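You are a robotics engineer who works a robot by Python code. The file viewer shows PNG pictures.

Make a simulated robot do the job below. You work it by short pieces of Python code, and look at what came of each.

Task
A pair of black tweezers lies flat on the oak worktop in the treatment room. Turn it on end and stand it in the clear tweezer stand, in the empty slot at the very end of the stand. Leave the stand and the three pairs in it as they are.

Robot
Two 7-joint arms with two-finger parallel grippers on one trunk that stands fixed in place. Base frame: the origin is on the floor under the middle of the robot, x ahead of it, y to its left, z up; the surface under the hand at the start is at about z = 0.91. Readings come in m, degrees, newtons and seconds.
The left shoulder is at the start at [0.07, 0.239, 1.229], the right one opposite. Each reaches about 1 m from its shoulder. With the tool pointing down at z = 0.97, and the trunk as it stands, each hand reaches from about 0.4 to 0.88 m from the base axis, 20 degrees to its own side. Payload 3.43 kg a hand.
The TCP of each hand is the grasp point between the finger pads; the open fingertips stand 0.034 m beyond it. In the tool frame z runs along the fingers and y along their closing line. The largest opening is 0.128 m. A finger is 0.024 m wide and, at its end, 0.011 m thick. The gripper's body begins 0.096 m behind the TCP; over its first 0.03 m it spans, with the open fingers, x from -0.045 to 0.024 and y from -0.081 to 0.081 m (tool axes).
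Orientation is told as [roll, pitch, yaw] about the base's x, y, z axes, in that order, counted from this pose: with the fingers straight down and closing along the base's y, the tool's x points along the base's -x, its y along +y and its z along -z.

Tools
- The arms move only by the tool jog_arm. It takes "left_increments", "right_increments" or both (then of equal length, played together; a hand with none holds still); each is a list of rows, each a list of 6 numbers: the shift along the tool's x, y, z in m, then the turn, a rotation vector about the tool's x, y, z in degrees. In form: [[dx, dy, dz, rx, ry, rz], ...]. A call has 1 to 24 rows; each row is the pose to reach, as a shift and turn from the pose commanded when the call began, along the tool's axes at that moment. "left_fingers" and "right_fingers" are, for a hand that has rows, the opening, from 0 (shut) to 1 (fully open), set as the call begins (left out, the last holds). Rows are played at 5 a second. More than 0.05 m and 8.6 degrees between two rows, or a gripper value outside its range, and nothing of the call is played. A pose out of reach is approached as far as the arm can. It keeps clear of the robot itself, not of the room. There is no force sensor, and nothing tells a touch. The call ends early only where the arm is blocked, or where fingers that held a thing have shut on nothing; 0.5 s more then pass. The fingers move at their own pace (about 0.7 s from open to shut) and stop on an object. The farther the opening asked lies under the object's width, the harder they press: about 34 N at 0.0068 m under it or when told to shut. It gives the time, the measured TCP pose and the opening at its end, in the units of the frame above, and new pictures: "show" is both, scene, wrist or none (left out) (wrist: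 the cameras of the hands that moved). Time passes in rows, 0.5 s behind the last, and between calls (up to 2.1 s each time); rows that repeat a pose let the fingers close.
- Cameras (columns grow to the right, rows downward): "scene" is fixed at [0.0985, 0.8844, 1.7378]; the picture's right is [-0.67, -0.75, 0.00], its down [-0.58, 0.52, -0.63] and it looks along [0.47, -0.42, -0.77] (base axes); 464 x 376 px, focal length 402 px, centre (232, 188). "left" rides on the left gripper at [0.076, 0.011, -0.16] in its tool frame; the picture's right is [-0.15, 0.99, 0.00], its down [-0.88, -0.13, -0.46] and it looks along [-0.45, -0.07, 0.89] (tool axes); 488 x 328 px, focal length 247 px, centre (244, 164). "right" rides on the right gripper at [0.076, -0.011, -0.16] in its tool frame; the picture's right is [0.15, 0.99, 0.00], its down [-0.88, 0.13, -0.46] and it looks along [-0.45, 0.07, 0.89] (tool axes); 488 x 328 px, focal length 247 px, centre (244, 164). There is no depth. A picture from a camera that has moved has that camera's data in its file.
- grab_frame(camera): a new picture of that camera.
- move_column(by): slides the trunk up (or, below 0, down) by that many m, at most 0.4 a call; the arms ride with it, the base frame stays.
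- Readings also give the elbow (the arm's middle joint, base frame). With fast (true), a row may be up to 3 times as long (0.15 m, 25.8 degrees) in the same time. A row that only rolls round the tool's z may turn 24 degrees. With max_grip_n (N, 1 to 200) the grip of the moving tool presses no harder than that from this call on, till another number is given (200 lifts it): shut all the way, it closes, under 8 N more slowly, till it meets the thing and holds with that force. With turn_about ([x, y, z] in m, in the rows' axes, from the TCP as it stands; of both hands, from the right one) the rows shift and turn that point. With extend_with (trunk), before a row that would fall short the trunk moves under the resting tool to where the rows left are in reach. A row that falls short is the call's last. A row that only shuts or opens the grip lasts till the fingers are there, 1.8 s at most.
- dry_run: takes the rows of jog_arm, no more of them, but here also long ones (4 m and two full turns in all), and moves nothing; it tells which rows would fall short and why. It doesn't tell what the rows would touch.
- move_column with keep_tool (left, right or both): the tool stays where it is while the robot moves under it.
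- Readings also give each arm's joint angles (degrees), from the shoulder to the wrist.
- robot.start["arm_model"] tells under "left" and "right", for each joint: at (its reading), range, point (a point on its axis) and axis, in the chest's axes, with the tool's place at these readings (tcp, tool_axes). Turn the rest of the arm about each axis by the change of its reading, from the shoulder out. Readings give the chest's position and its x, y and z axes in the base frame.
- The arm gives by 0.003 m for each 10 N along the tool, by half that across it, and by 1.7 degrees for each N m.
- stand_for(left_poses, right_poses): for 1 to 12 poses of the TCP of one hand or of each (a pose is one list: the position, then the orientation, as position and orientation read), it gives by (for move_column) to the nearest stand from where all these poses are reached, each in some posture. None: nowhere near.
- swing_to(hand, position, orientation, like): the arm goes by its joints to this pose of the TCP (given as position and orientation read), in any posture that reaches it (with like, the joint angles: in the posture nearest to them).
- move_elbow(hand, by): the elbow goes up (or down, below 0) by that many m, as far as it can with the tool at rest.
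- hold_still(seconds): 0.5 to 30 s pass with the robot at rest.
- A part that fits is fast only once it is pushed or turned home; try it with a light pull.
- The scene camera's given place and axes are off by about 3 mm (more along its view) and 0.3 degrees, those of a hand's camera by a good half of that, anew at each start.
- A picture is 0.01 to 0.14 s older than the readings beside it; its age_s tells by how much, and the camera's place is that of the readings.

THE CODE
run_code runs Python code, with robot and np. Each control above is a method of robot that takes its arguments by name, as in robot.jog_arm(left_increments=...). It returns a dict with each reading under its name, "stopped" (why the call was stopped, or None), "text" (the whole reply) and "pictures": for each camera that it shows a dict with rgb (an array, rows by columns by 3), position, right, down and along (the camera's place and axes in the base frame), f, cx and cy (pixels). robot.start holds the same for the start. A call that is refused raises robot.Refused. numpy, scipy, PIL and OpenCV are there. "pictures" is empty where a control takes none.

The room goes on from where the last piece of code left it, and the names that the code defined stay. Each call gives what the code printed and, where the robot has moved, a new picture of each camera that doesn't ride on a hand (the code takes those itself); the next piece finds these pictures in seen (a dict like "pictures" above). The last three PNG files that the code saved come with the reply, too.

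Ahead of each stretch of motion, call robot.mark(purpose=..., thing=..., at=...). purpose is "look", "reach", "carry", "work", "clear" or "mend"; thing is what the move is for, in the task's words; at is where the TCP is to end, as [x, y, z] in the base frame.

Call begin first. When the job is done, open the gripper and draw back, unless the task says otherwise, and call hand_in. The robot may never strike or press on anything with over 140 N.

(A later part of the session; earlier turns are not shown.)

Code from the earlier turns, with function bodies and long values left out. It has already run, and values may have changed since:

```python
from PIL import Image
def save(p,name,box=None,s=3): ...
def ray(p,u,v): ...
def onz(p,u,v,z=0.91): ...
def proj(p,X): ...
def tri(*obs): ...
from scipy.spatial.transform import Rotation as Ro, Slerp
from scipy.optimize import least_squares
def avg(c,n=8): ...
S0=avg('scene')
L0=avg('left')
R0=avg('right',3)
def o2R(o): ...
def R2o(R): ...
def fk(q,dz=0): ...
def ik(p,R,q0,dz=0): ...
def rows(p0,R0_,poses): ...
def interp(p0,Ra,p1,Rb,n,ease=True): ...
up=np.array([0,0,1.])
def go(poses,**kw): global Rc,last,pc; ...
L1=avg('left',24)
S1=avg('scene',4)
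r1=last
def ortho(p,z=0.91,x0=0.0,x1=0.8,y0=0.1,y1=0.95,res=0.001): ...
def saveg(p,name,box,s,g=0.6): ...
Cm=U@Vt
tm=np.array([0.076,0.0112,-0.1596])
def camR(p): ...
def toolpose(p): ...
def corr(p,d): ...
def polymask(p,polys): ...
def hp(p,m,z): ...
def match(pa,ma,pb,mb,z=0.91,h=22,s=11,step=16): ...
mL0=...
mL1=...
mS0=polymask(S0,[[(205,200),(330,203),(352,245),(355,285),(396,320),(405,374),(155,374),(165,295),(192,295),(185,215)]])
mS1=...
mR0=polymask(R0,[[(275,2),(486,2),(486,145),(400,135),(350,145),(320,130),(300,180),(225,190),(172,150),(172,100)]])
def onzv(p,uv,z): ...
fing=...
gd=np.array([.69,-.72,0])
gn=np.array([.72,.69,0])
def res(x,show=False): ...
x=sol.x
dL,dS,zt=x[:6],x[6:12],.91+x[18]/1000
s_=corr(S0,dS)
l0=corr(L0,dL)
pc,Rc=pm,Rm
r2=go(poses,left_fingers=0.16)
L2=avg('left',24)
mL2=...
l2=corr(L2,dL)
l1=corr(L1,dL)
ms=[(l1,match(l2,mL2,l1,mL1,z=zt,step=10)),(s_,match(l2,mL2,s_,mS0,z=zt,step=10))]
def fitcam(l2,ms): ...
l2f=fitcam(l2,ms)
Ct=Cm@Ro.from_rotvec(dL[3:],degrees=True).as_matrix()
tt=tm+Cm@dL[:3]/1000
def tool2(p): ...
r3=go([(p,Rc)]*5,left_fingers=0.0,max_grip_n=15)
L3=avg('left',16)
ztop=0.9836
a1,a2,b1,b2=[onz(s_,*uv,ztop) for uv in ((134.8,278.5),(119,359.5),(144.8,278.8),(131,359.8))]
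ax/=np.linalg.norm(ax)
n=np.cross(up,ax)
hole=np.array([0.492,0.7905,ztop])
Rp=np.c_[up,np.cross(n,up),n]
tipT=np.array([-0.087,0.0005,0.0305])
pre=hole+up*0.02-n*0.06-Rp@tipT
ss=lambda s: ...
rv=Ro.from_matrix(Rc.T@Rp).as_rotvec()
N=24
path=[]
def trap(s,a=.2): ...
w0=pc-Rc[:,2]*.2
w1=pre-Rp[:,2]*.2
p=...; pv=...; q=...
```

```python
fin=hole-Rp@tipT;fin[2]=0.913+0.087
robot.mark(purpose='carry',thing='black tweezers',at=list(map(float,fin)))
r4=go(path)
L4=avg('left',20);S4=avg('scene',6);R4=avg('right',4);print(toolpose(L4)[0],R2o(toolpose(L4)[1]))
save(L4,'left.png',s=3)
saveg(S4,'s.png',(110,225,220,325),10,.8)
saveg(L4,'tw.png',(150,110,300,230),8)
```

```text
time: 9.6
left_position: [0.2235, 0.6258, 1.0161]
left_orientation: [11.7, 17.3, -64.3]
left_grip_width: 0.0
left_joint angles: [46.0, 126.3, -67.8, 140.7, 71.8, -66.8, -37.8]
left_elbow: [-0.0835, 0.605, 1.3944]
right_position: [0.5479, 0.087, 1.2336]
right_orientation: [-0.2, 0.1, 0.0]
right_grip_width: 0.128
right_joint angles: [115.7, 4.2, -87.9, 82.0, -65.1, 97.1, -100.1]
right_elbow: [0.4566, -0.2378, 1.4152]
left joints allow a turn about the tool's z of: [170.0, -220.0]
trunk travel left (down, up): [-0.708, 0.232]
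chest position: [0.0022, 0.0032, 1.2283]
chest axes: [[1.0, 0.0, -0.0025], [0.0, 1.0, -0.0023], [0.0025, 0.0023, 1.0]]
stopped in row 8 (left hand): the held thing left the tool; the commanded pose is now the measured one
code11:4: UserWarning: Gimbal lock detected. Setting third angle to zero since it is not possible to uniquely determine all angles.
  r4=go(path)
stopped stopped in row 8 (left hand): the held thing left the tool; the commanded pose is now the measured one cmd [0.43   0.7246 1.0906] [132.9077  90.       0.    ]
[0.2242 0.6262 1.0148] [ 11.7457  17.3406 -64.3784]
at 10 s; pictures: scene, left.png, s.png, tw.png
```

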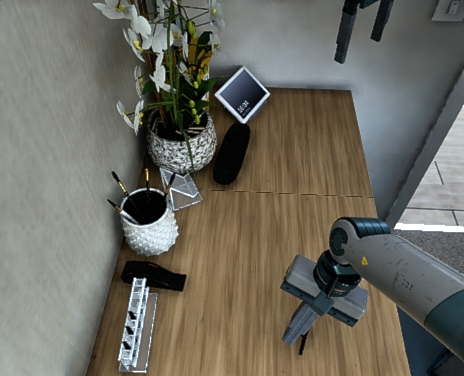

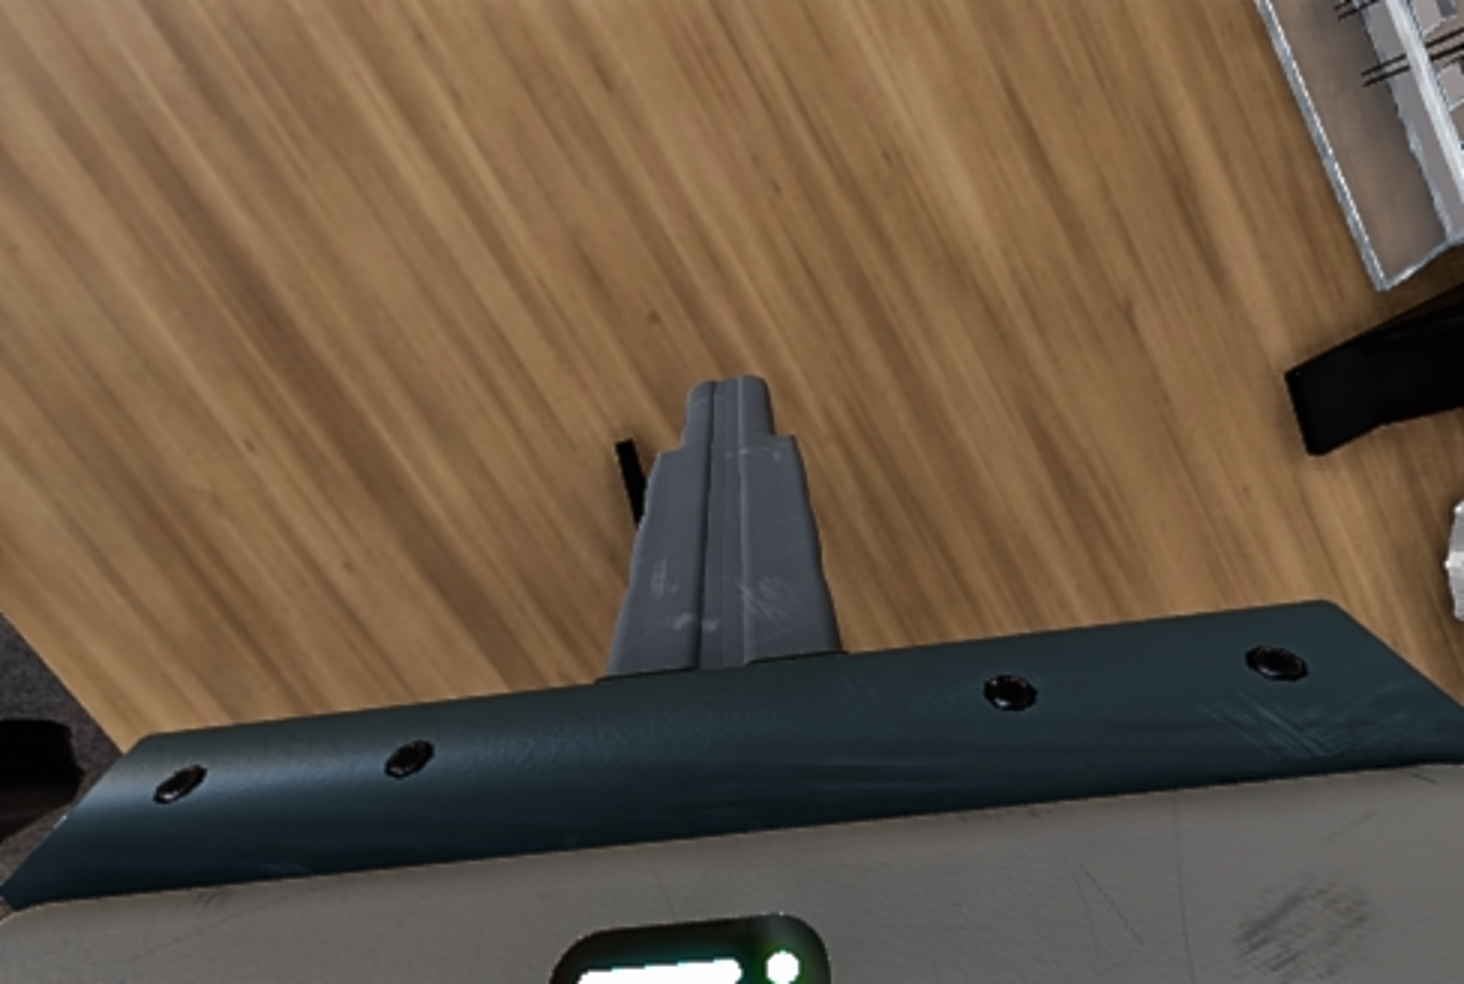

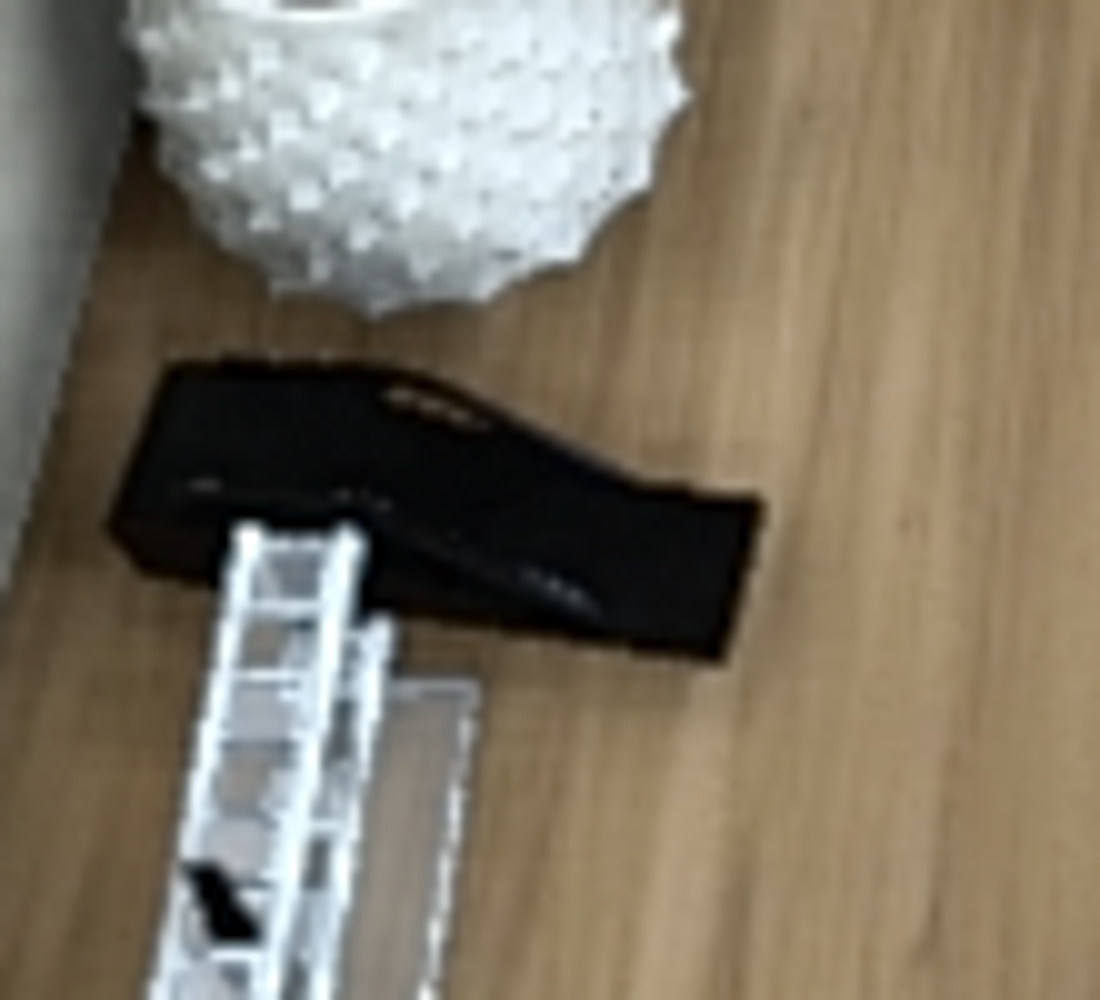

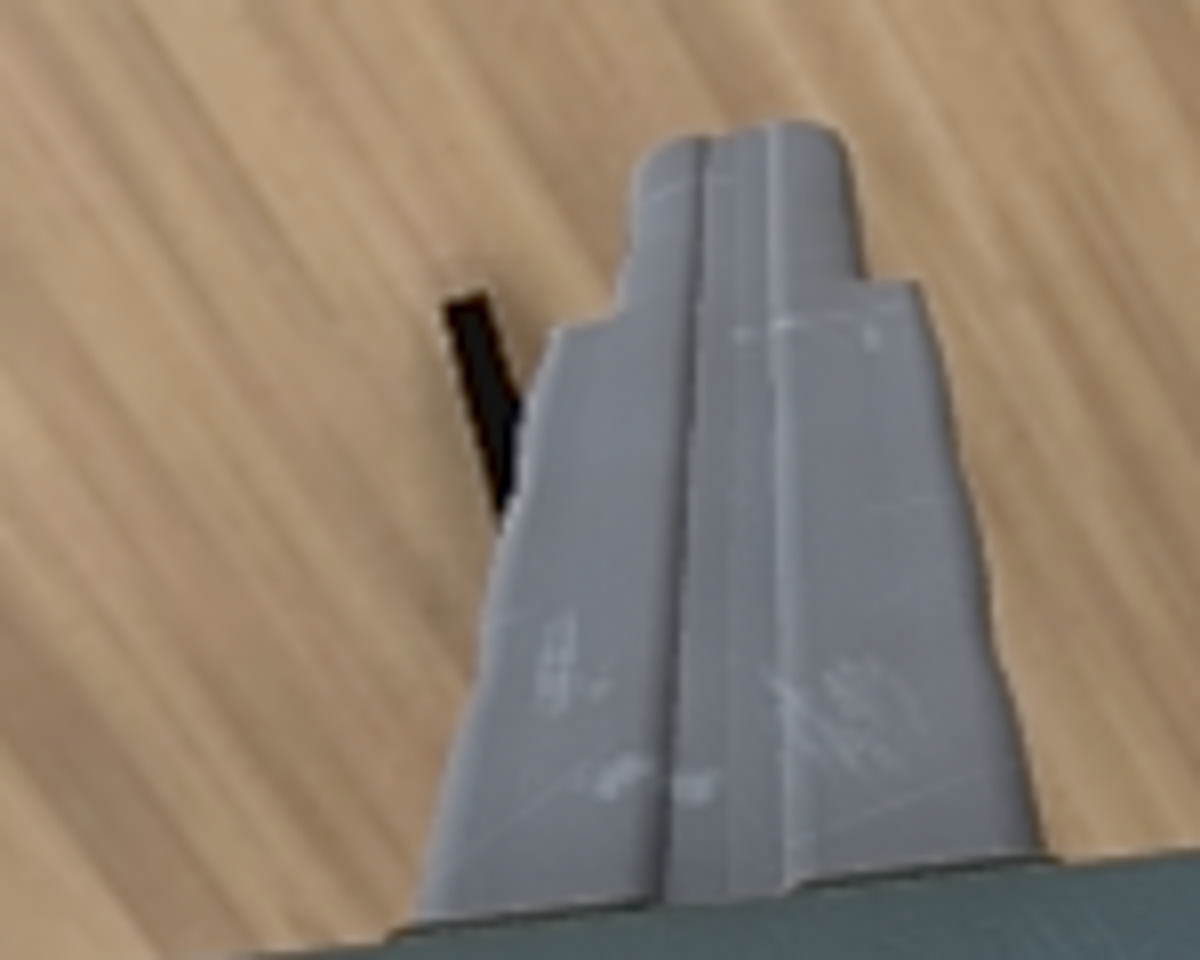

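```python
import warnings;warnings.filterwarnings('ignore')
from scipy.ndimage import map_coordinates
l3=corr(L3,dL);l3f=fitcam(l3,[(l2f,match(l3,mL2,l2f,mL2,z=zt,step=10))]);print('L3',tool2(l3f)[0],R2o(tool2(l3f)[1]),'L2',tool2(l2f)[0])
mL4=polymask(L4,[[(2,2),(408,2),(450,100),(420,120),(430,160),(470,165),(470,200),(290,208),(270,125),(200,120),(195,220),(45,240),(2,195)]])
l4=corr(L4,dL);l4f=fitcam(l4,[(l1,match(l4,mL4,l1,mL1,z=zt)),(s_,match(l4,mL4,s_,mS0,z=zt)),(l0,match(l4,mL4,l0,mL0,z=zt))]);print('L4',tool2(l4f)[0],R2o(tool2(l4f)[1]))
H=np.array([0.1825,0.5574,0.9136]);T=np.array([0.2416,0.4812,0.9143]);tt_=(T-H)/np.linalg.norm(T-H);sd=np.cross(up,tt_)
for d in range(2,96,4):
    o=[]
    for cam in (l1,l2f):
        ys=np.arange(-.007,.007,.0001);ws=[]
        for dd in (-1,0,1):
            uv=np.array([proj(cam,H+tt_*(d+dd)/1000+sd*y) for y in ys]);gq=map_coordinates(cam['rgb'].mean(-1),[uv[:,1]-.5,uv[:,0]-.5],order=1)
            m=gq[60:80].min();a=np.where(gq[:70]>(gq[:8].mean()+m)/2)[0].max();b=70+np.where(gq[70:]>(gq[-8:].mean()+m)/2)[0].min();ws.append((b-a)*.1)
        o.append(round(np.mean(ws),1))
    print(d,o)
saveg(S4,'s.png',(270,295,340,365),12,.7)
saveg(L4,'l.png',(410,0,488,105),9,.8)
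save(R4,'r.png',s=2)
```

```text
[203] [-0.9709  0.7049 -0.6878  0.0269  0.2021  0.071 ] 0.4128092859801977
L3 [0.1892 0.5498 0.9434] [ -0.078   -0.1095 -52.6965] L2 [0.1882 0.5492 0.9438]
[43, 99, 48] [-0.8368  1.5471 -0.1896  0.1541  0.0859 -0.0314] 0.5101270534334309
L4 [0.2239 0.625  1.0151] [ 11.8591  17.4674 -64.2789]
2 [np.float64(7.1), np.float64(6.9)]
6 [np.float64(7.1), np.float64(7.0)]
10 [np.float64(7.5), np.float64(7.5)]
14 [np.float64(7.6), np.float64(7.9)]
18 [np.float64(7.8), np.float64(7.9)]
22 [np.float64(8.3), np.float64(8.6)]
26 [np.float64(7.8), np.float64(8.5)]
30 [np.float64(8.5), np.float64(9.2)]
34 [np.float64(8.5), np.float64(8.4)]
38 [np.float64(9.9), np.float64(9.5)]
42 [np.float64(9.4), np.float64(9.1)]
46 [np.float64(9.4), np.float64(9.2)]
50 [np.float64(9.3), np.float64(9.1)]
54 [np.float64(8.4), np.float64(8.3)]
58 [np.float64(7.6), np.float64(7.6)]
62 [np.float64(7.3), np.float64(7.3)]
66 [np.float64(6.7), np.float64(6.8)]
70 [np.float64(6.3), np.float64(6.0)]
74 [np.float64(5.6), np.float64(5.3)]
78 [np.float64(5.1), np.float64(4.9)]
82 [np.float64(4.3), np.float64(4.4)]
86 [np.float64(3.7), np.float64(3.5)]
90 [np.float64(2.8), np.float64(3.0)]
94 [np.float64(2.4), np.float64(1.1)]
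at 10 s; pictures: s.png, l.png, r.png
```

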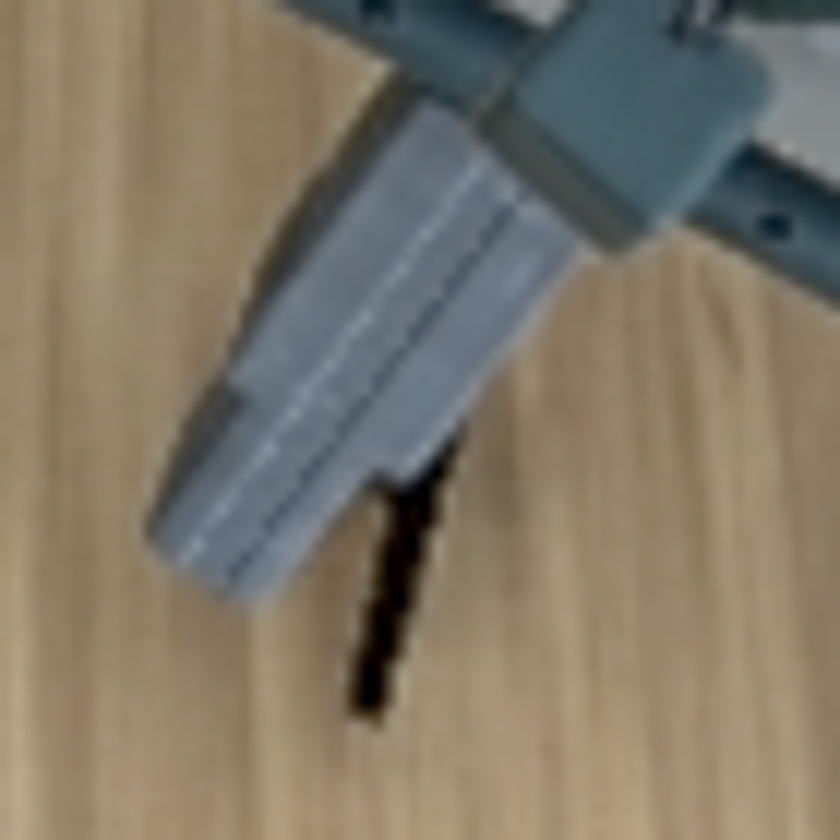

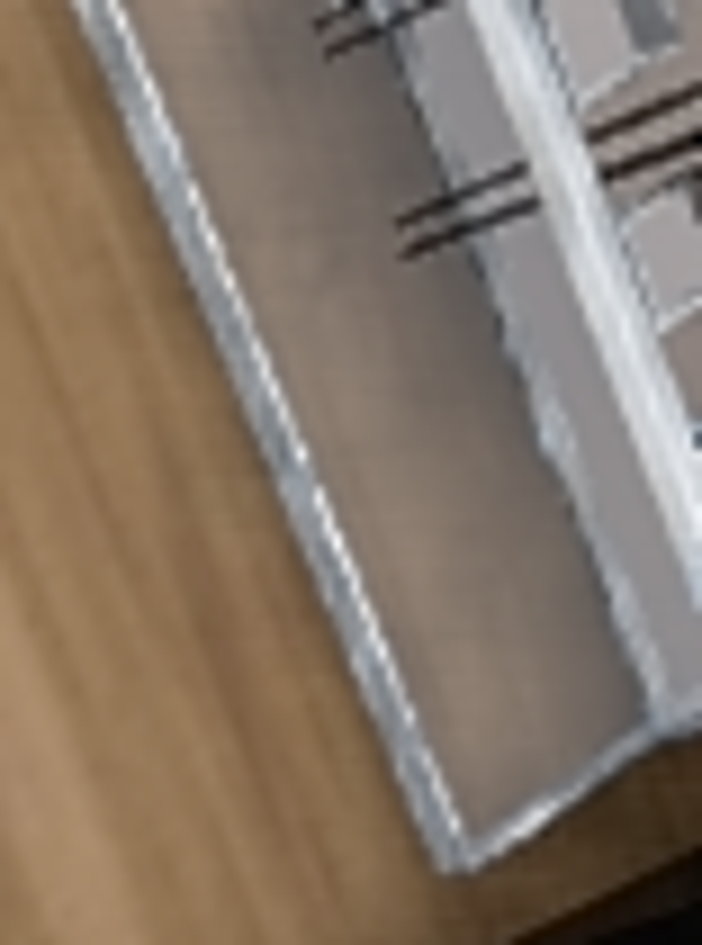

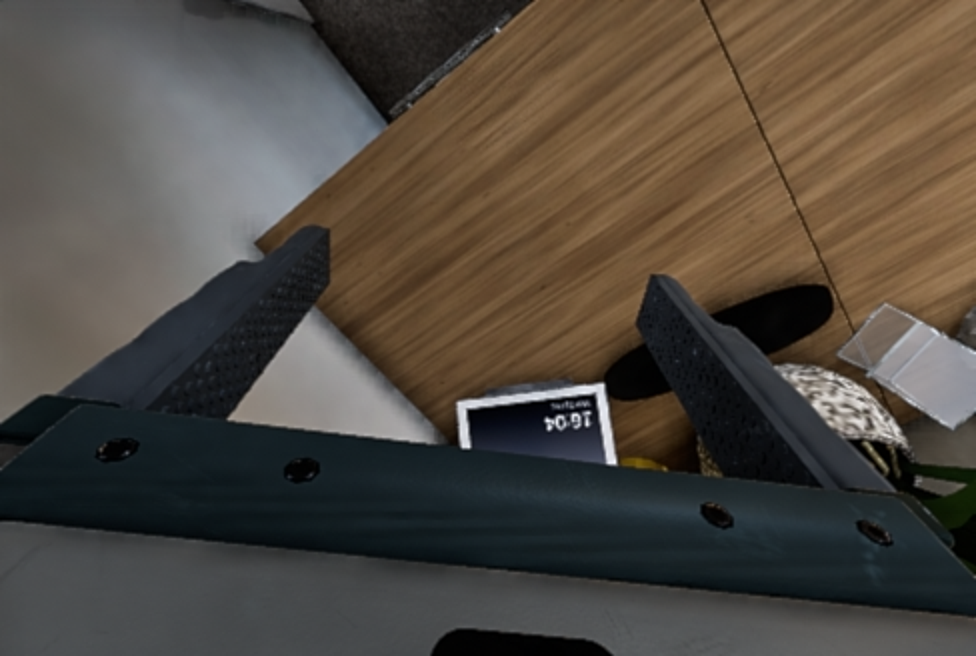

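```python
views={'L0':(L0,mL0,robot.start),'L1':(L1,mL1,r1),'L2':(L2,mL2,r2),'L3':(L3,mL2,r3),'L4':(L4,mL4,r4)}
cams={k:corr(v[0],dL) for k,v in views.items()};masks={k:v[1] for k,v in views.items()}
cams.update(S0=corr(S0,dS),S1=corr(S1,dS),R0=corr(R0,x[12:18]));masks.update(S0=mS0,S1=mS1,R0=mR0)
PR=[(a,b,match(cams[a],masks[a],cams[b],masks[b],z=zt,step=20)) for a,b in [('L0','S1'),('L1','S0'),('L1','L0'),('L2','L1'),('L3','L2'),('L2','S0'),('L4','S0'),('L4','L0'),('L4','L1'),('L4','L2'),('R0','S1'),('R0','L0')]]
keys=list(views)
def build(y):
    Ct=Cm@Ro.from_rotvec(y[3:6],degrees=True).as_matrix();tt=tm+Cm@y[:3]/1000;C={};TP={}
    for i,k in enumerate(keys):
        d=y[25+6*i:31+6*i];t,R=toolpose(views[k][0]);t=t+d[:3]/1000;R=Ro.from_rotvec(d[3:],degrees=True).as_matrix()@R;TP[k]=(t,R)
        q=dict(views[k][0]);q['position']=t+R@tt;q['right'],q['down'],q['along']=(R@Ct).T;q['f']=q['f']*(1+y[22]/100);C[k]=q
    C['S0']=corr(S0,y[6:12]);C['S0']['f']*=1+y[23]/100;C['S1']=C['S0'];C['R0']=corr(R0,y[12:18]);C['R0']['f']*=1+y[24]/100
    return C,TP
def res2(y,sf):
    C,TP=build(y);z=.91+y[18]/1000
    o=[y[:3]/[1.7,1.7,3],y[3:6]/.17,y[6:9]/[3,3,5],y[9:12]/.3,y[12:15]/[1.9,1.9,3],y[15:18]/.2,y[19:22]/[.5,.7,.4],y[22:25]/sf]
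    for i,k in enumerate(keys):
        d=y[25+6*i:31+6*i];rr=views[k][2];t,R=TP[k]
        o+=[d[:3]/.6,d[3:]/.12,(t-rr['left_position'])*1000/.6,Ro.from_matrix(R@o2R(rr['left_orientation']).T).as_rotvec(degrees=True)/.12]
    for a,b,m in PR:
        if len(m): e=(onzv(C[a],m[:,:2],z)-onzv(C[b],m[:,2:4],z))*1000;o+=[e@gd/1.,e@gn/.25]
    for p,xy,uv in fing:
        k='L0' if p is L0 else 'L1';t,R=TP[k];o.append((proj(C[k],t+R@[xy[0]+np.sign(xy[0])*y[19]/1000,xy[1]+np.sign(xy[1])*y[20]/1000,.034+y[21]/1000])-uv)/.4)
    return np.concatenate(o)
for sf in (1,.01):
    so=least_squares(res2,np.zeros(25+6*len(keys)),args=(sf,),loss='soft_l1');y=so.x;cov=np.linalg.inv(so.jac.T@so.jac)
    C,TP=build(y);gv=np.zeros(len(y));gv[[18,21,25+18+2]]=[-1,-1,1]
    print(sf,so.cost,y[:25]);print('gap at L3',TP['L3'][0][2]-.034-y[21]/1000-.91-y[18]/1000,np.sqrt(gv@cov@gv),{k:v[0] for k,v in TP.items()})
print('old heel',tri((C['L1'],249.85,107.7),(C['L2'],243.5,130.0),(C['S0'],327.7,339.8)))
print('new heel',tri((C['L4'],150+462/8,110+295/8),(C['S0'],270+365/12,295+720/12)))
print('mid',onz(C['L4'],150+443/8,110+305/8,.913),onz(C['L4'],150+497/8,110+520/8,.913),onz(C['S0'],270+412/12,295+520/12,.913))
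print('stand tip',tri((C['L4'],454.3,28.5),(C['L0'],460.2,70.8)),tri((C['L4'],453.8,25),(C['L0'],462.4,68.5)))
print('base corner',tri((C['L4'],461.5,95),(C['L0'],409.3,101.3),(C['S0'],157.6,293.5)))
for k in ('L2','L3'):
    gimg=views[k][0]['rgb'].mean(-1);o=[]
    for v in range(162,204,5):
        row=gimg[v];u=242 if v<175 else 244
        while row[u+1]>row[u-1]*.5 and row[u+1]>45: u+=1
        ue=u+.5+(row[u]-45)/(row[u]-row[u+1]);t,R=TP[k];o.append((R.T@(onz(C[k],ue,v+.5,.914)-t))[:2]*1000)
    print(k,np.round(np.array(o).T,2))
```

```text
1 103.35702373946908 [-0.4381  0.4224  1.1869  0.0239  0.0883 -0.0307 -2.5696  0.9267  5.5076
  0.0588 -0.131   0.0113  0.0929 -1.326   3.0449 -0.3164 -0.1075  0.0837
 -0.6338 -0.3146  0.841  -0.155   0.3171  0.0504  0.5421]
gap at L3 0.00041265791921097576 1.05153505596967 {'L0': array([0.4306, 0.4813, 1.1756]), 'L1': array([0.186 , 0.5413, 0.9907]), 'L2': array([0.1877, 0.5494, 0.944 ]), 'L3': array([0.1887, 0.5501, 0.9436]), 'L4': array([0.2235, 0.6258, 1.0155])}
0.01 104.53327367155507 [-0.3756  0.6085  1.8752  0.0738  0.0661 -0.0205 -3.0432  1.189   5.8775
  0.0748 -0.0919  0.0088  0.1019 -0.5589  4.9501 -0.2194 -0.1448  0.0822
 -0.4503 -0.3199  0.8369 -0.167   0.0005 -0.0003  0.0002]
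gap at L3 0.00041915326947948594 1.0730406221705722 {'L0': array([0.4309, 0.4813, 1.1753]), 'L1': array([0.1859, 0.5412, 0.9907]), 'L2': array([0.1876, 0.5495, 0.9442]), 'L3': array([0.1886, 0.5502, 0.9438]), 'L4': array([0.2235, 0.6258, 1.0155])}
old heel (array([0.182 , 0.5581, 0.9145]), [array([-0.06, -0.16]), array([-0.13,  0.05]), array([-0.07, -0.08])])
new heel (array([0.1988, 0.6206, 0.9132]), [array([-0.17,  0.02]), array([-0.09, -0.05])])
mid [0.1967 0.6187 0.913 ] [0.2107 0.591  0.913 ] [0.2152 0.5904 0.913 ]
stand tip (array([0.4527, 0.828 , 0.9124]), [array([ 0.37, -0.38]), array([-0.36, -0.02])]) (array([0.4495, 0.8304, 0.9132]), [array([ 0.06, -0.07]), array([-0.06, -0.  ])])
base corner (array([0.4913, 0.756 , 0.9128]), [array([-0.23,  1.14]), array([0.58, 0.01]), array([-0.11,  0.36])])
L2 [[-18.43 -23.9  -28.32 -33.49 -38.63 -43.98 -49.51 -55.08 -60.81]
 [ -4.71  -0.59  -4.33  -3.69  -4.04  -3.66  -2.86  -2.57  -2.1 ]]
L3 [[-18.11 -23.07 -28.09 -33.19 -38.32 -43.66 -49.14 -54.73 -65.59]
 [ -5.75  -5.08  -4.73  -4.48  -4.82  -4.45  -3.97  -3.55  32.38]]
at 10 s; pictures: none, as the robot has not moved
```

```python
zt=.91+y[18]/1000;dL=y[:6].copy();dS=y[6:12].copy();s_=C['S0']
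Ct=Cm@Ro.from_rotvec(dL[3:],degrees=True).as_matrix();tt=tm+Cm@dL[:3]/1000
pc,Rc=TP['L4']
heel=np.array([0.1988,0.6206,0]);yaw=-61.5;t=np.array([np.cos(np.radians(yaw)),np.sin(np.radians(yaw)),0])
g=heel+t*0.039;g[2]=0.9455;Rg=o2R([0,0,yaw])
poses=[];N=9
for i in range(1,N+1):
    s=i/N;k=ss(s/.7);poses.append((pc+(g-pc)*[k,k,ss(s)],Rc@Ro.from_rotvec(Ro.from_matrix(Rc.T@Rg).as_rotvec()*k).as_matrix()))
robot.mark(purpose='mend',thing='black tweezers',at=list(map(float,g)))
r5=go(poses,left_fingers=0.18)
L5=avg('left',20);print(toolpose(L5)[0],R2o(toolpose(L5)[1]))
def loc(Lx,m):
    l=corr(Lx,dL);f=fitcam(l,[(C[k],match(l,m,C[k],masks[k],z=zt,step=14)) for k in ('L2','L4','S0')]);print('tool',tool2(f)[0],R2o(tool2(f)[1]));return f
mL5=mL2.copy();mL5[85:125,228:258]=0
l5=loc(L5,mL5)
saveg(L5,'tw.png',(190,80,300,220),8)
```

```text
time: 11.7
left_position: [0.2154, 0.5879, 0.947]
left_orientation: [0.1, 0.0, -61.7]
left_grip_width: 0.0231
left_joint angles: [47.2, 121.4, -77.5, 132.7, 88.8, -57.2, -47.4]
left_elbow: [-0.0719, 0.6192, 1.3684]
right_position: [0.5477, 0.0869, 1.2337]
right_orientation: [-0.2, 0.1, 0.0]
right_grip_width: 0.128
right_joint angles: [115.6, 4.2, -87.9, 82.1, -65.1, 97.0, -100.1]
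right_elbow: [0.4559, -0.2384, 1.4171]
left joints allow a turn about the tool's z of: [120.0, -220.0]
trunk travel left (down, up): [-0.708, 0.232]
chest position: [0.002, 0.0034, 1.2289]
chest axes: [[1.0, 0.0, -0.0024], [0.0, 1.0, -0.0024], [0.0024, 0.0024, 1.0]]
stopped None cmd [0.2174 0.5863 0.9455] [  0.   -0.  -61.5]
[0.2164 0.5876 0.9451] [ -0.0053  -0.1807 -61.6305]
[45, 68, 65] [ 0.4639  1.2907 -1.1133 -0.009   0.0062  0.0016] 0.9170737742703584
tool [0.2171 0.5871 0.9467] [ -0.0004  -0.1905 -61.6291]
at 12 s; pictures: scene, tw.png
```

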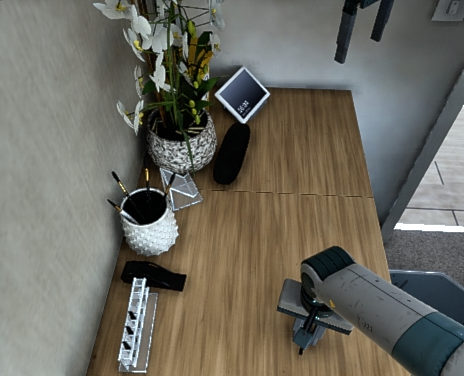

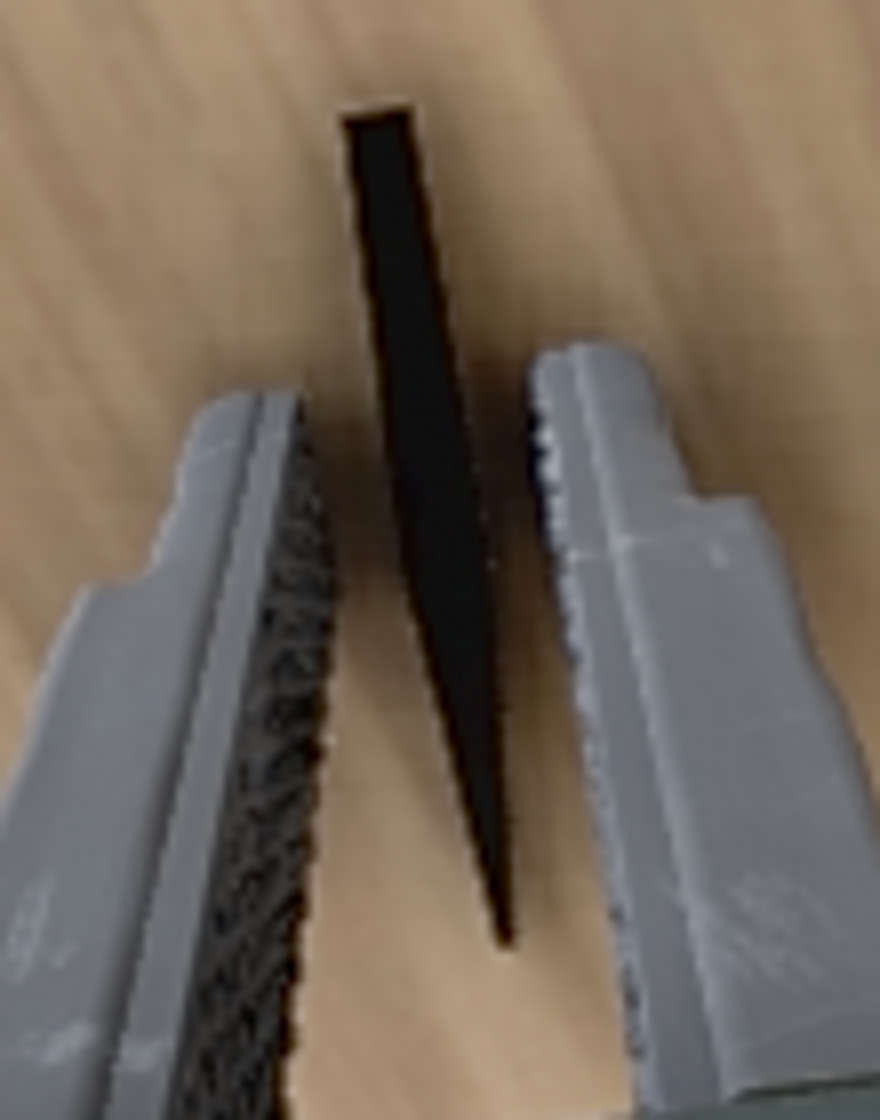

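```python
t5,R5=tool2(l5)
Hh,e=tri((l5,190+378/8,80+112/8),(C['L4'],150+462/8,110+295/8),(C['S0'],270+365/12,295+720/12));print(Hh,e)
hT=R5.T@(Hh-t5);tT=R5.T@(onz(l5,190+507/8,80+952/8,.9155)-t5);print(hT,tT)
dy=np.interp(0,[tT[0],hT[0]],[tT[1],hT[1]]);dx=hT[0]-0.039;print(dx,dy)
p=pc+Rc@[dx,dy,0.005]
r6=go([((pc+2*p)/3,Rc),(p,Rc)])
L6=avg('left',16);l6=loc(L6,mL5)
saveg(L6,'tw.png',(190,80,300,220),8)
```

```text
[0.1989 0.6205 0.913 ] [array([-0.37, -0.1 ]), array([-0.04,  0.06]), array([-0.15, -0.09])]
[ 0.0382 -0.0001  0.0336] [-0.0581  0.0001  0.0314]
-0.0008434900074291846 -1.1141193966859861e-05
time: 12.3
left_position: [0.2168, 0.5856, 0.9438]
left_orientation: [0.1, 0.1, -61.7]
left_grip_width: 0.0229
left_joint angles: [47.0, 121.0, -77.7, 132.7, 88.2, -57.0, -46.9]
left_elbow: [-0.0668, 0.6223, 1.3653]
right_position: [0.5476, 0.0866, 1.2339]
right_orientation: [-0.1, 0.1, 0.0]
right_grip_width: 0.128
right_joint angles: [115.6, 4.2, -87.9, 82.1, -65.1, 97.0, -100.1]
right_elbow: [0.4559, -0.2384, 1.4171]
left joints allow a turn about the tool's z of: [120.0, -220.0]
trunk travel left (down, up): [-0.708, 0.232]
chest position: [0.0018, 0.0029, 1.2291]
chest axes: [[1.0, 0.0001, -0.0022], [-0.0001, 1.0, -0.002], [0.0022, 0.002, 1.0]]
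stopped None cmd [0.2178 0.5856 0.9405] [  0.   -0.  -61.5]
[45, 67, 64] [ 0.6399 -0.5605  0.3906 -0.0728 -0.0189  0.0128] 0.9361920983748403
tool [0.2174 0.5868 0.944 ] [  0.0241  -0.0583 -61.6157]
at 12 s; pictures: scene, tw.png
```

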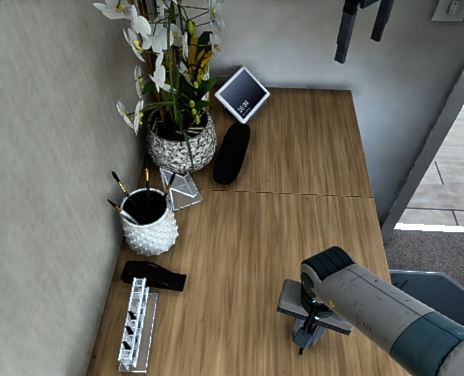

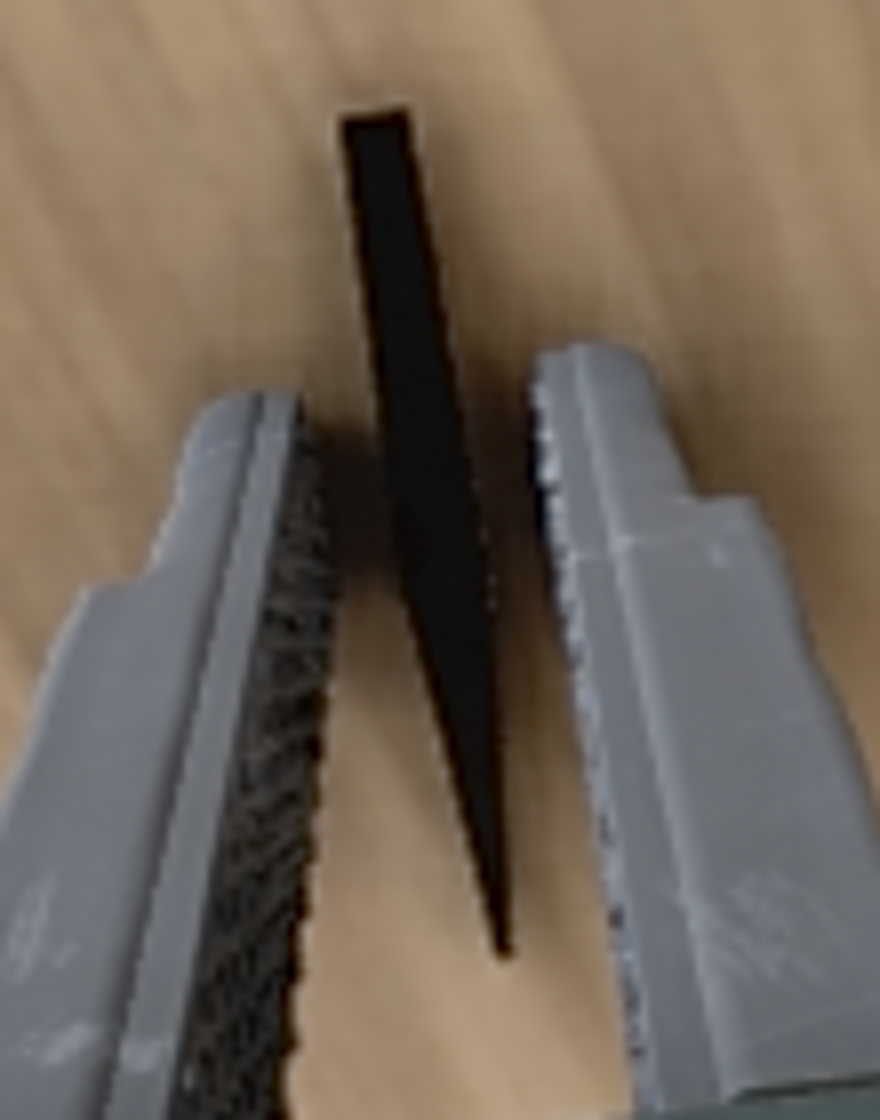

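```python
p=pc+up*0.0015
r7=go([(p,Rc)]*4,left_fingers=0.0,max_grip_n=32)
L7=avg('left',8)
if 0.005<r7['left_grip_width']<0.011:
    r8=go([(pc+up*h,Rc) for h in (0.003,0.009,0.016)])
L8=avg('left',8);S8=avg('scene',3)
def side(ps,box,s,name,g=.6):
    ims=[Image.fromarray((255*(p['rgb']/255.)**g).astype(np.uint8)).crop(box) for p in ps];w,h=ims[0].width*s,ims[0].height*s
    W=Image.new('RGB',(w*len(ims),h))
    for i,im in enumerate(ims): W.paste(im.resize((w,h),Image.BICUBIC),(i*w,0))
    W.save(name)
side([L6,L7,L8],(215,85,275,210),8,'tw.png')
saveg(S8,'s.png',(270,295,340,365),10,.7)
```

```text
time: 13.1
left_position: [0.2174, 0.5852, 0.9443]
left_orientation: [0.1, 0.0, -61.6]
left_grip_width: 0.0077
left_joint angles: [47.0, 121.0, -77.6, 132.7, 88.2, -57.0, -46.8]
left_elbow: [-0.0678, 0.6244, 1.3663]
right_position: [0.5477, 0.0866, 1.2337]
right_orientation: [-0.2, 0.1, 0.0]
right_grip_width: 0.128
right_joint angles: [115.6, 4.2, -87.9, 82.0, -65.1, 97.1, -100.1]
right_elbow: [0.4559, -0.2384, 1.4171]
left joints allow a turn about the tool's z of: [120.0, -220.0]
trunk travel left (down, up): [-0.708, 0.232]
chest position: [0.0018, 0.0028, 1.2288]
chest axes: [[1.0, 0.0, -0.0022], [0.0, 1.0, -0.002], [0.0022, 0.002, 1.0]]
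stopped None cmd [0.2178 0.5856 0.942 ] [  0.   -0.  -61.5]
time: 14.1
left_position: [0.2167, 0.5842, 0.9585]
left_orientation: [0.1, 0.0, -61.6]
left_grip_width: 0.0077
left_joint angles: [47.0, 122.2, -75.6, 133.1, 90.3, -58.4, -47.8]
left_elbow: [-0.0741, 0.6196, 1.3726]
right_position: [0.5478, 0.0866, 1.2339]
right_orientation: [-0.1, 0.1, 0.0]
right_grip_width: 0.128
right_joint angles: [115.6, 4.2, -87.9, 82.0, -65.1, 97.1, -100.1]
right_elbow: [0.4559, -0.2384, 1.4171]
left joints allow a turn about the tool's z of: [120.0, -220.0]
trunk travel left (down, up): [-0.708, 0.232]
chest position: [0.002, 0.0031, 1.2289]
chest axes: [[1.0, 0.0, -0.0024], [0.0, 1.0, -0.0022], [0.0024, 0.0022, 1.0]]
stopped None cmd [0.2178 0.5856 0.958 ] [  0.   -0.  -61.5]
at 14 s; pictures: scene, tw.png, s.png
```

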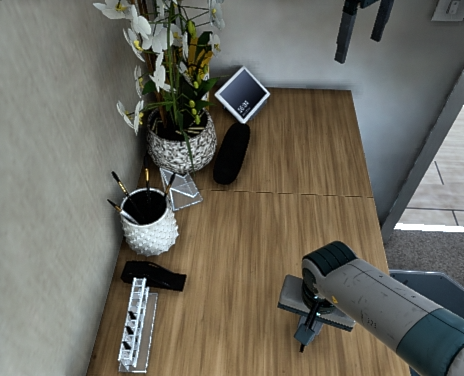

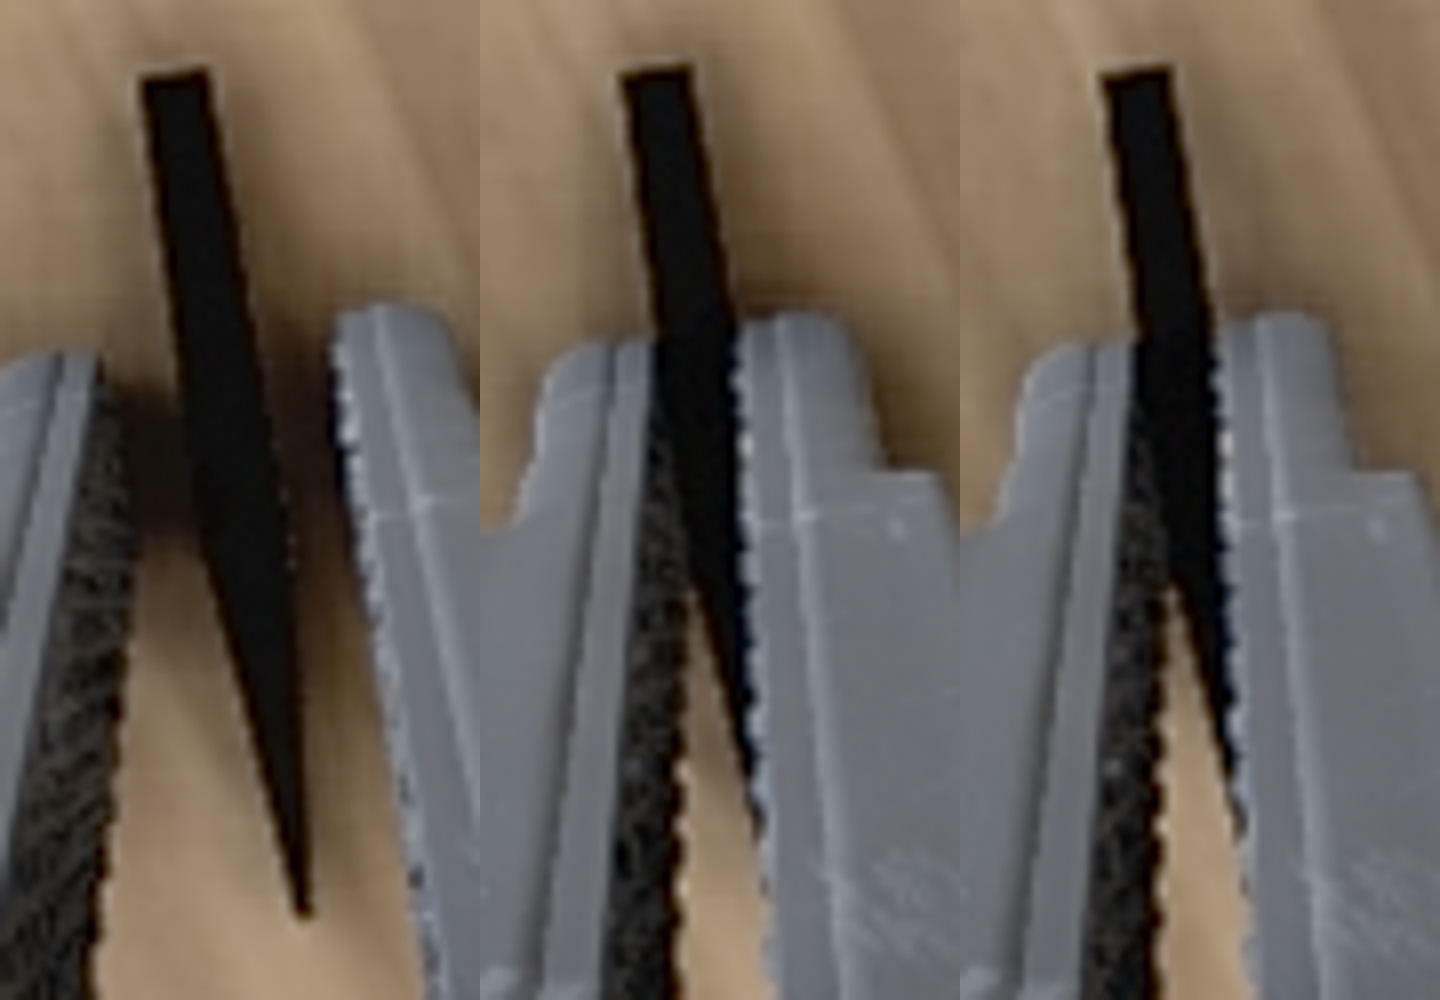

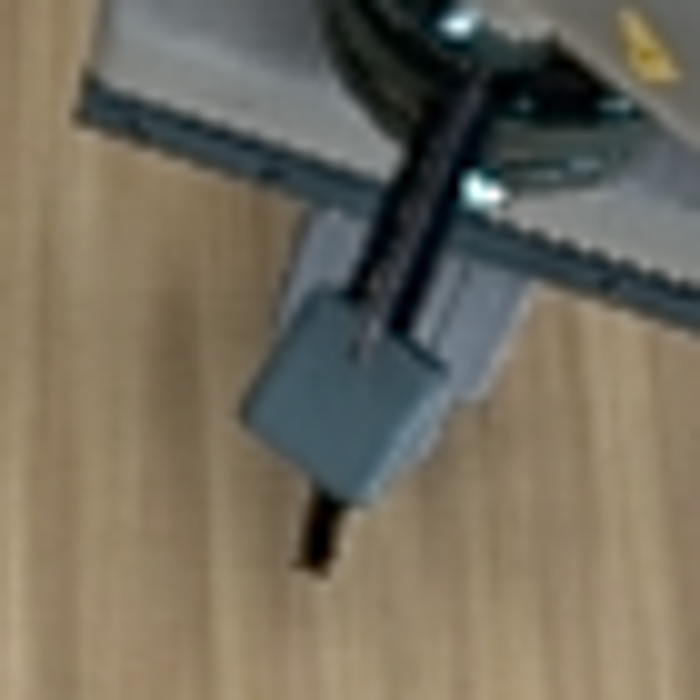

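```python
l8=loc(L8,mL5);t8,R8=tool2(l8)
Hh,e=tri((l8,215+(1137-960)/8,85+70/8),(s_,301.3,352.5));print(R8.T@(Hh-t8),e)
tipT=np.array([-0.058,0.0,0.031])
hole,e=tri((C['S0'],137.8,289.0),(C['L0'],464.8,109.8));print(hole,e);ztop=hole[2]
pre=hole+up*0.02-n*0.045-Rp@tipT
rv=Ro.from_matrix(Rc.T@Rp).as_rotvec();N=24;path=[]
w0=pc-Rc[:,2]*.14;w1=pre-Rp[:,2]*.14
for i in range(1,N+1):
    s=i/N;k=trap(s,.22)
    R=Rc@Ro.from_rotvec(rv*k).as_matrix();p=w0+(w1-w0)*k+R[:,2]*.14
    p[2]=pc[2]+(pre[2]-pc[2])*(.1*ss(s/.35)+.9*ss(s));path.append((p,R))
q=np.array(last['left_joint angles']);pv=(pc,Rc);Q=[]
for p,R in path:
    q,e=ik(p,R,q);Q.append(np.r_[q,e,(p+R@tipT)[2],np.degrees(Ro.from_matrix(pv[1].T@R).magnitude())]);pv=(p,R)
Q=np.array(Q);print(Q.min(0),Q.max(0))
d=robot.dry_run(left_increments=rows(pc,Rc,path))['text'];print(d)
assert 'every row' in d and Q[:,8].min()>0.92
fin=hole-Rp@tipT;fin[2]=ztop+0.014
robot.mark(purpose='carry',thing='black tweezers',at=list(map(float,fin)))
r9=go(path)
L9=avg('left',20);S9=avg('scene',6);print(toolpose(L9))
save(L9,'left.png',s=3)
saveg(S9,'s.png',(110,235,220,335),10,.8)
side([L8,L9],(195,85,295,225),8,'tw.png')
```

```text
[51, 79, 80] [ 0.2526 -0.9033 -0.8161  0.1249 -0.0631  0.1022] 0.8545211738926223
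tool [0.2178 0.5858 0.9579] [  0.0173   0.0012 -61.5851]
[ 0.0382 -0.0001  0.0337] [array([-0.31,  0.06]), array([-0.12, -0.04])]
[0.4921 0.7906 0.9842] [array([-0.01, -0.01]), array([-0.01, -0.02])]
[ 33.6502 101.968  -75.2753 124.7996 -24.9346 -80.3632 -50.3114   0.0006
   0.9275   0.556 ] [ 46.838  121.4937 -68.5289 135.4393  90.1138 -58.7225 -43.5901   0.0081
   1.0042   5.8714]
every row is in reach
time: 19.5
left_position: [0.4382, 0.7352, 1.0621]
left_orientation: [106.0, 89.9, -27.2]
left_grip_width: 0.0077
left_joint angles: [31.7, 103.0, -74.2, 126.0, -25.3, -81.0, -49.3]
left_elbow: [0.04, 0.6626, 1.2903]
right_position: [0.5479, 0.0868, 1.2337]
right_orientation: [-0.2, 0.1, 0.0]
right_grip_width: 0.128
right_joint angles: [115.7, 4.3, -87.8, 82.1, -65.0, 97.1, -100.0]
right_elbow: [0.457, -0.2387, 1.4136]
left joints allow a turn about the tool's z of: [130.0, -230.0]
trunk travel left (down, up): [-0.708, 0.232]
chest position: [0.0043, 0.0043, 1.2279]
chest axes: [[1.0, 0.0, -0.0029], [0.0, 1.0, -0.0025], [0.0029, 0.0025, 1.0]]
stopped None cmd [0.4404 0.7349 1.0622] [132.9077  90.       0.    ]
(array([0.4404, 0.736 , 1.0623]), array([[-0.001 ,  0.7289,  0.6846],
       [ 0.0026, -0.6846,  0.7289],
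       [ 1.    ,  0.0025, -0.0012]]))
at 19 s; pictures: scene, left.png, s.png, tw.png
```

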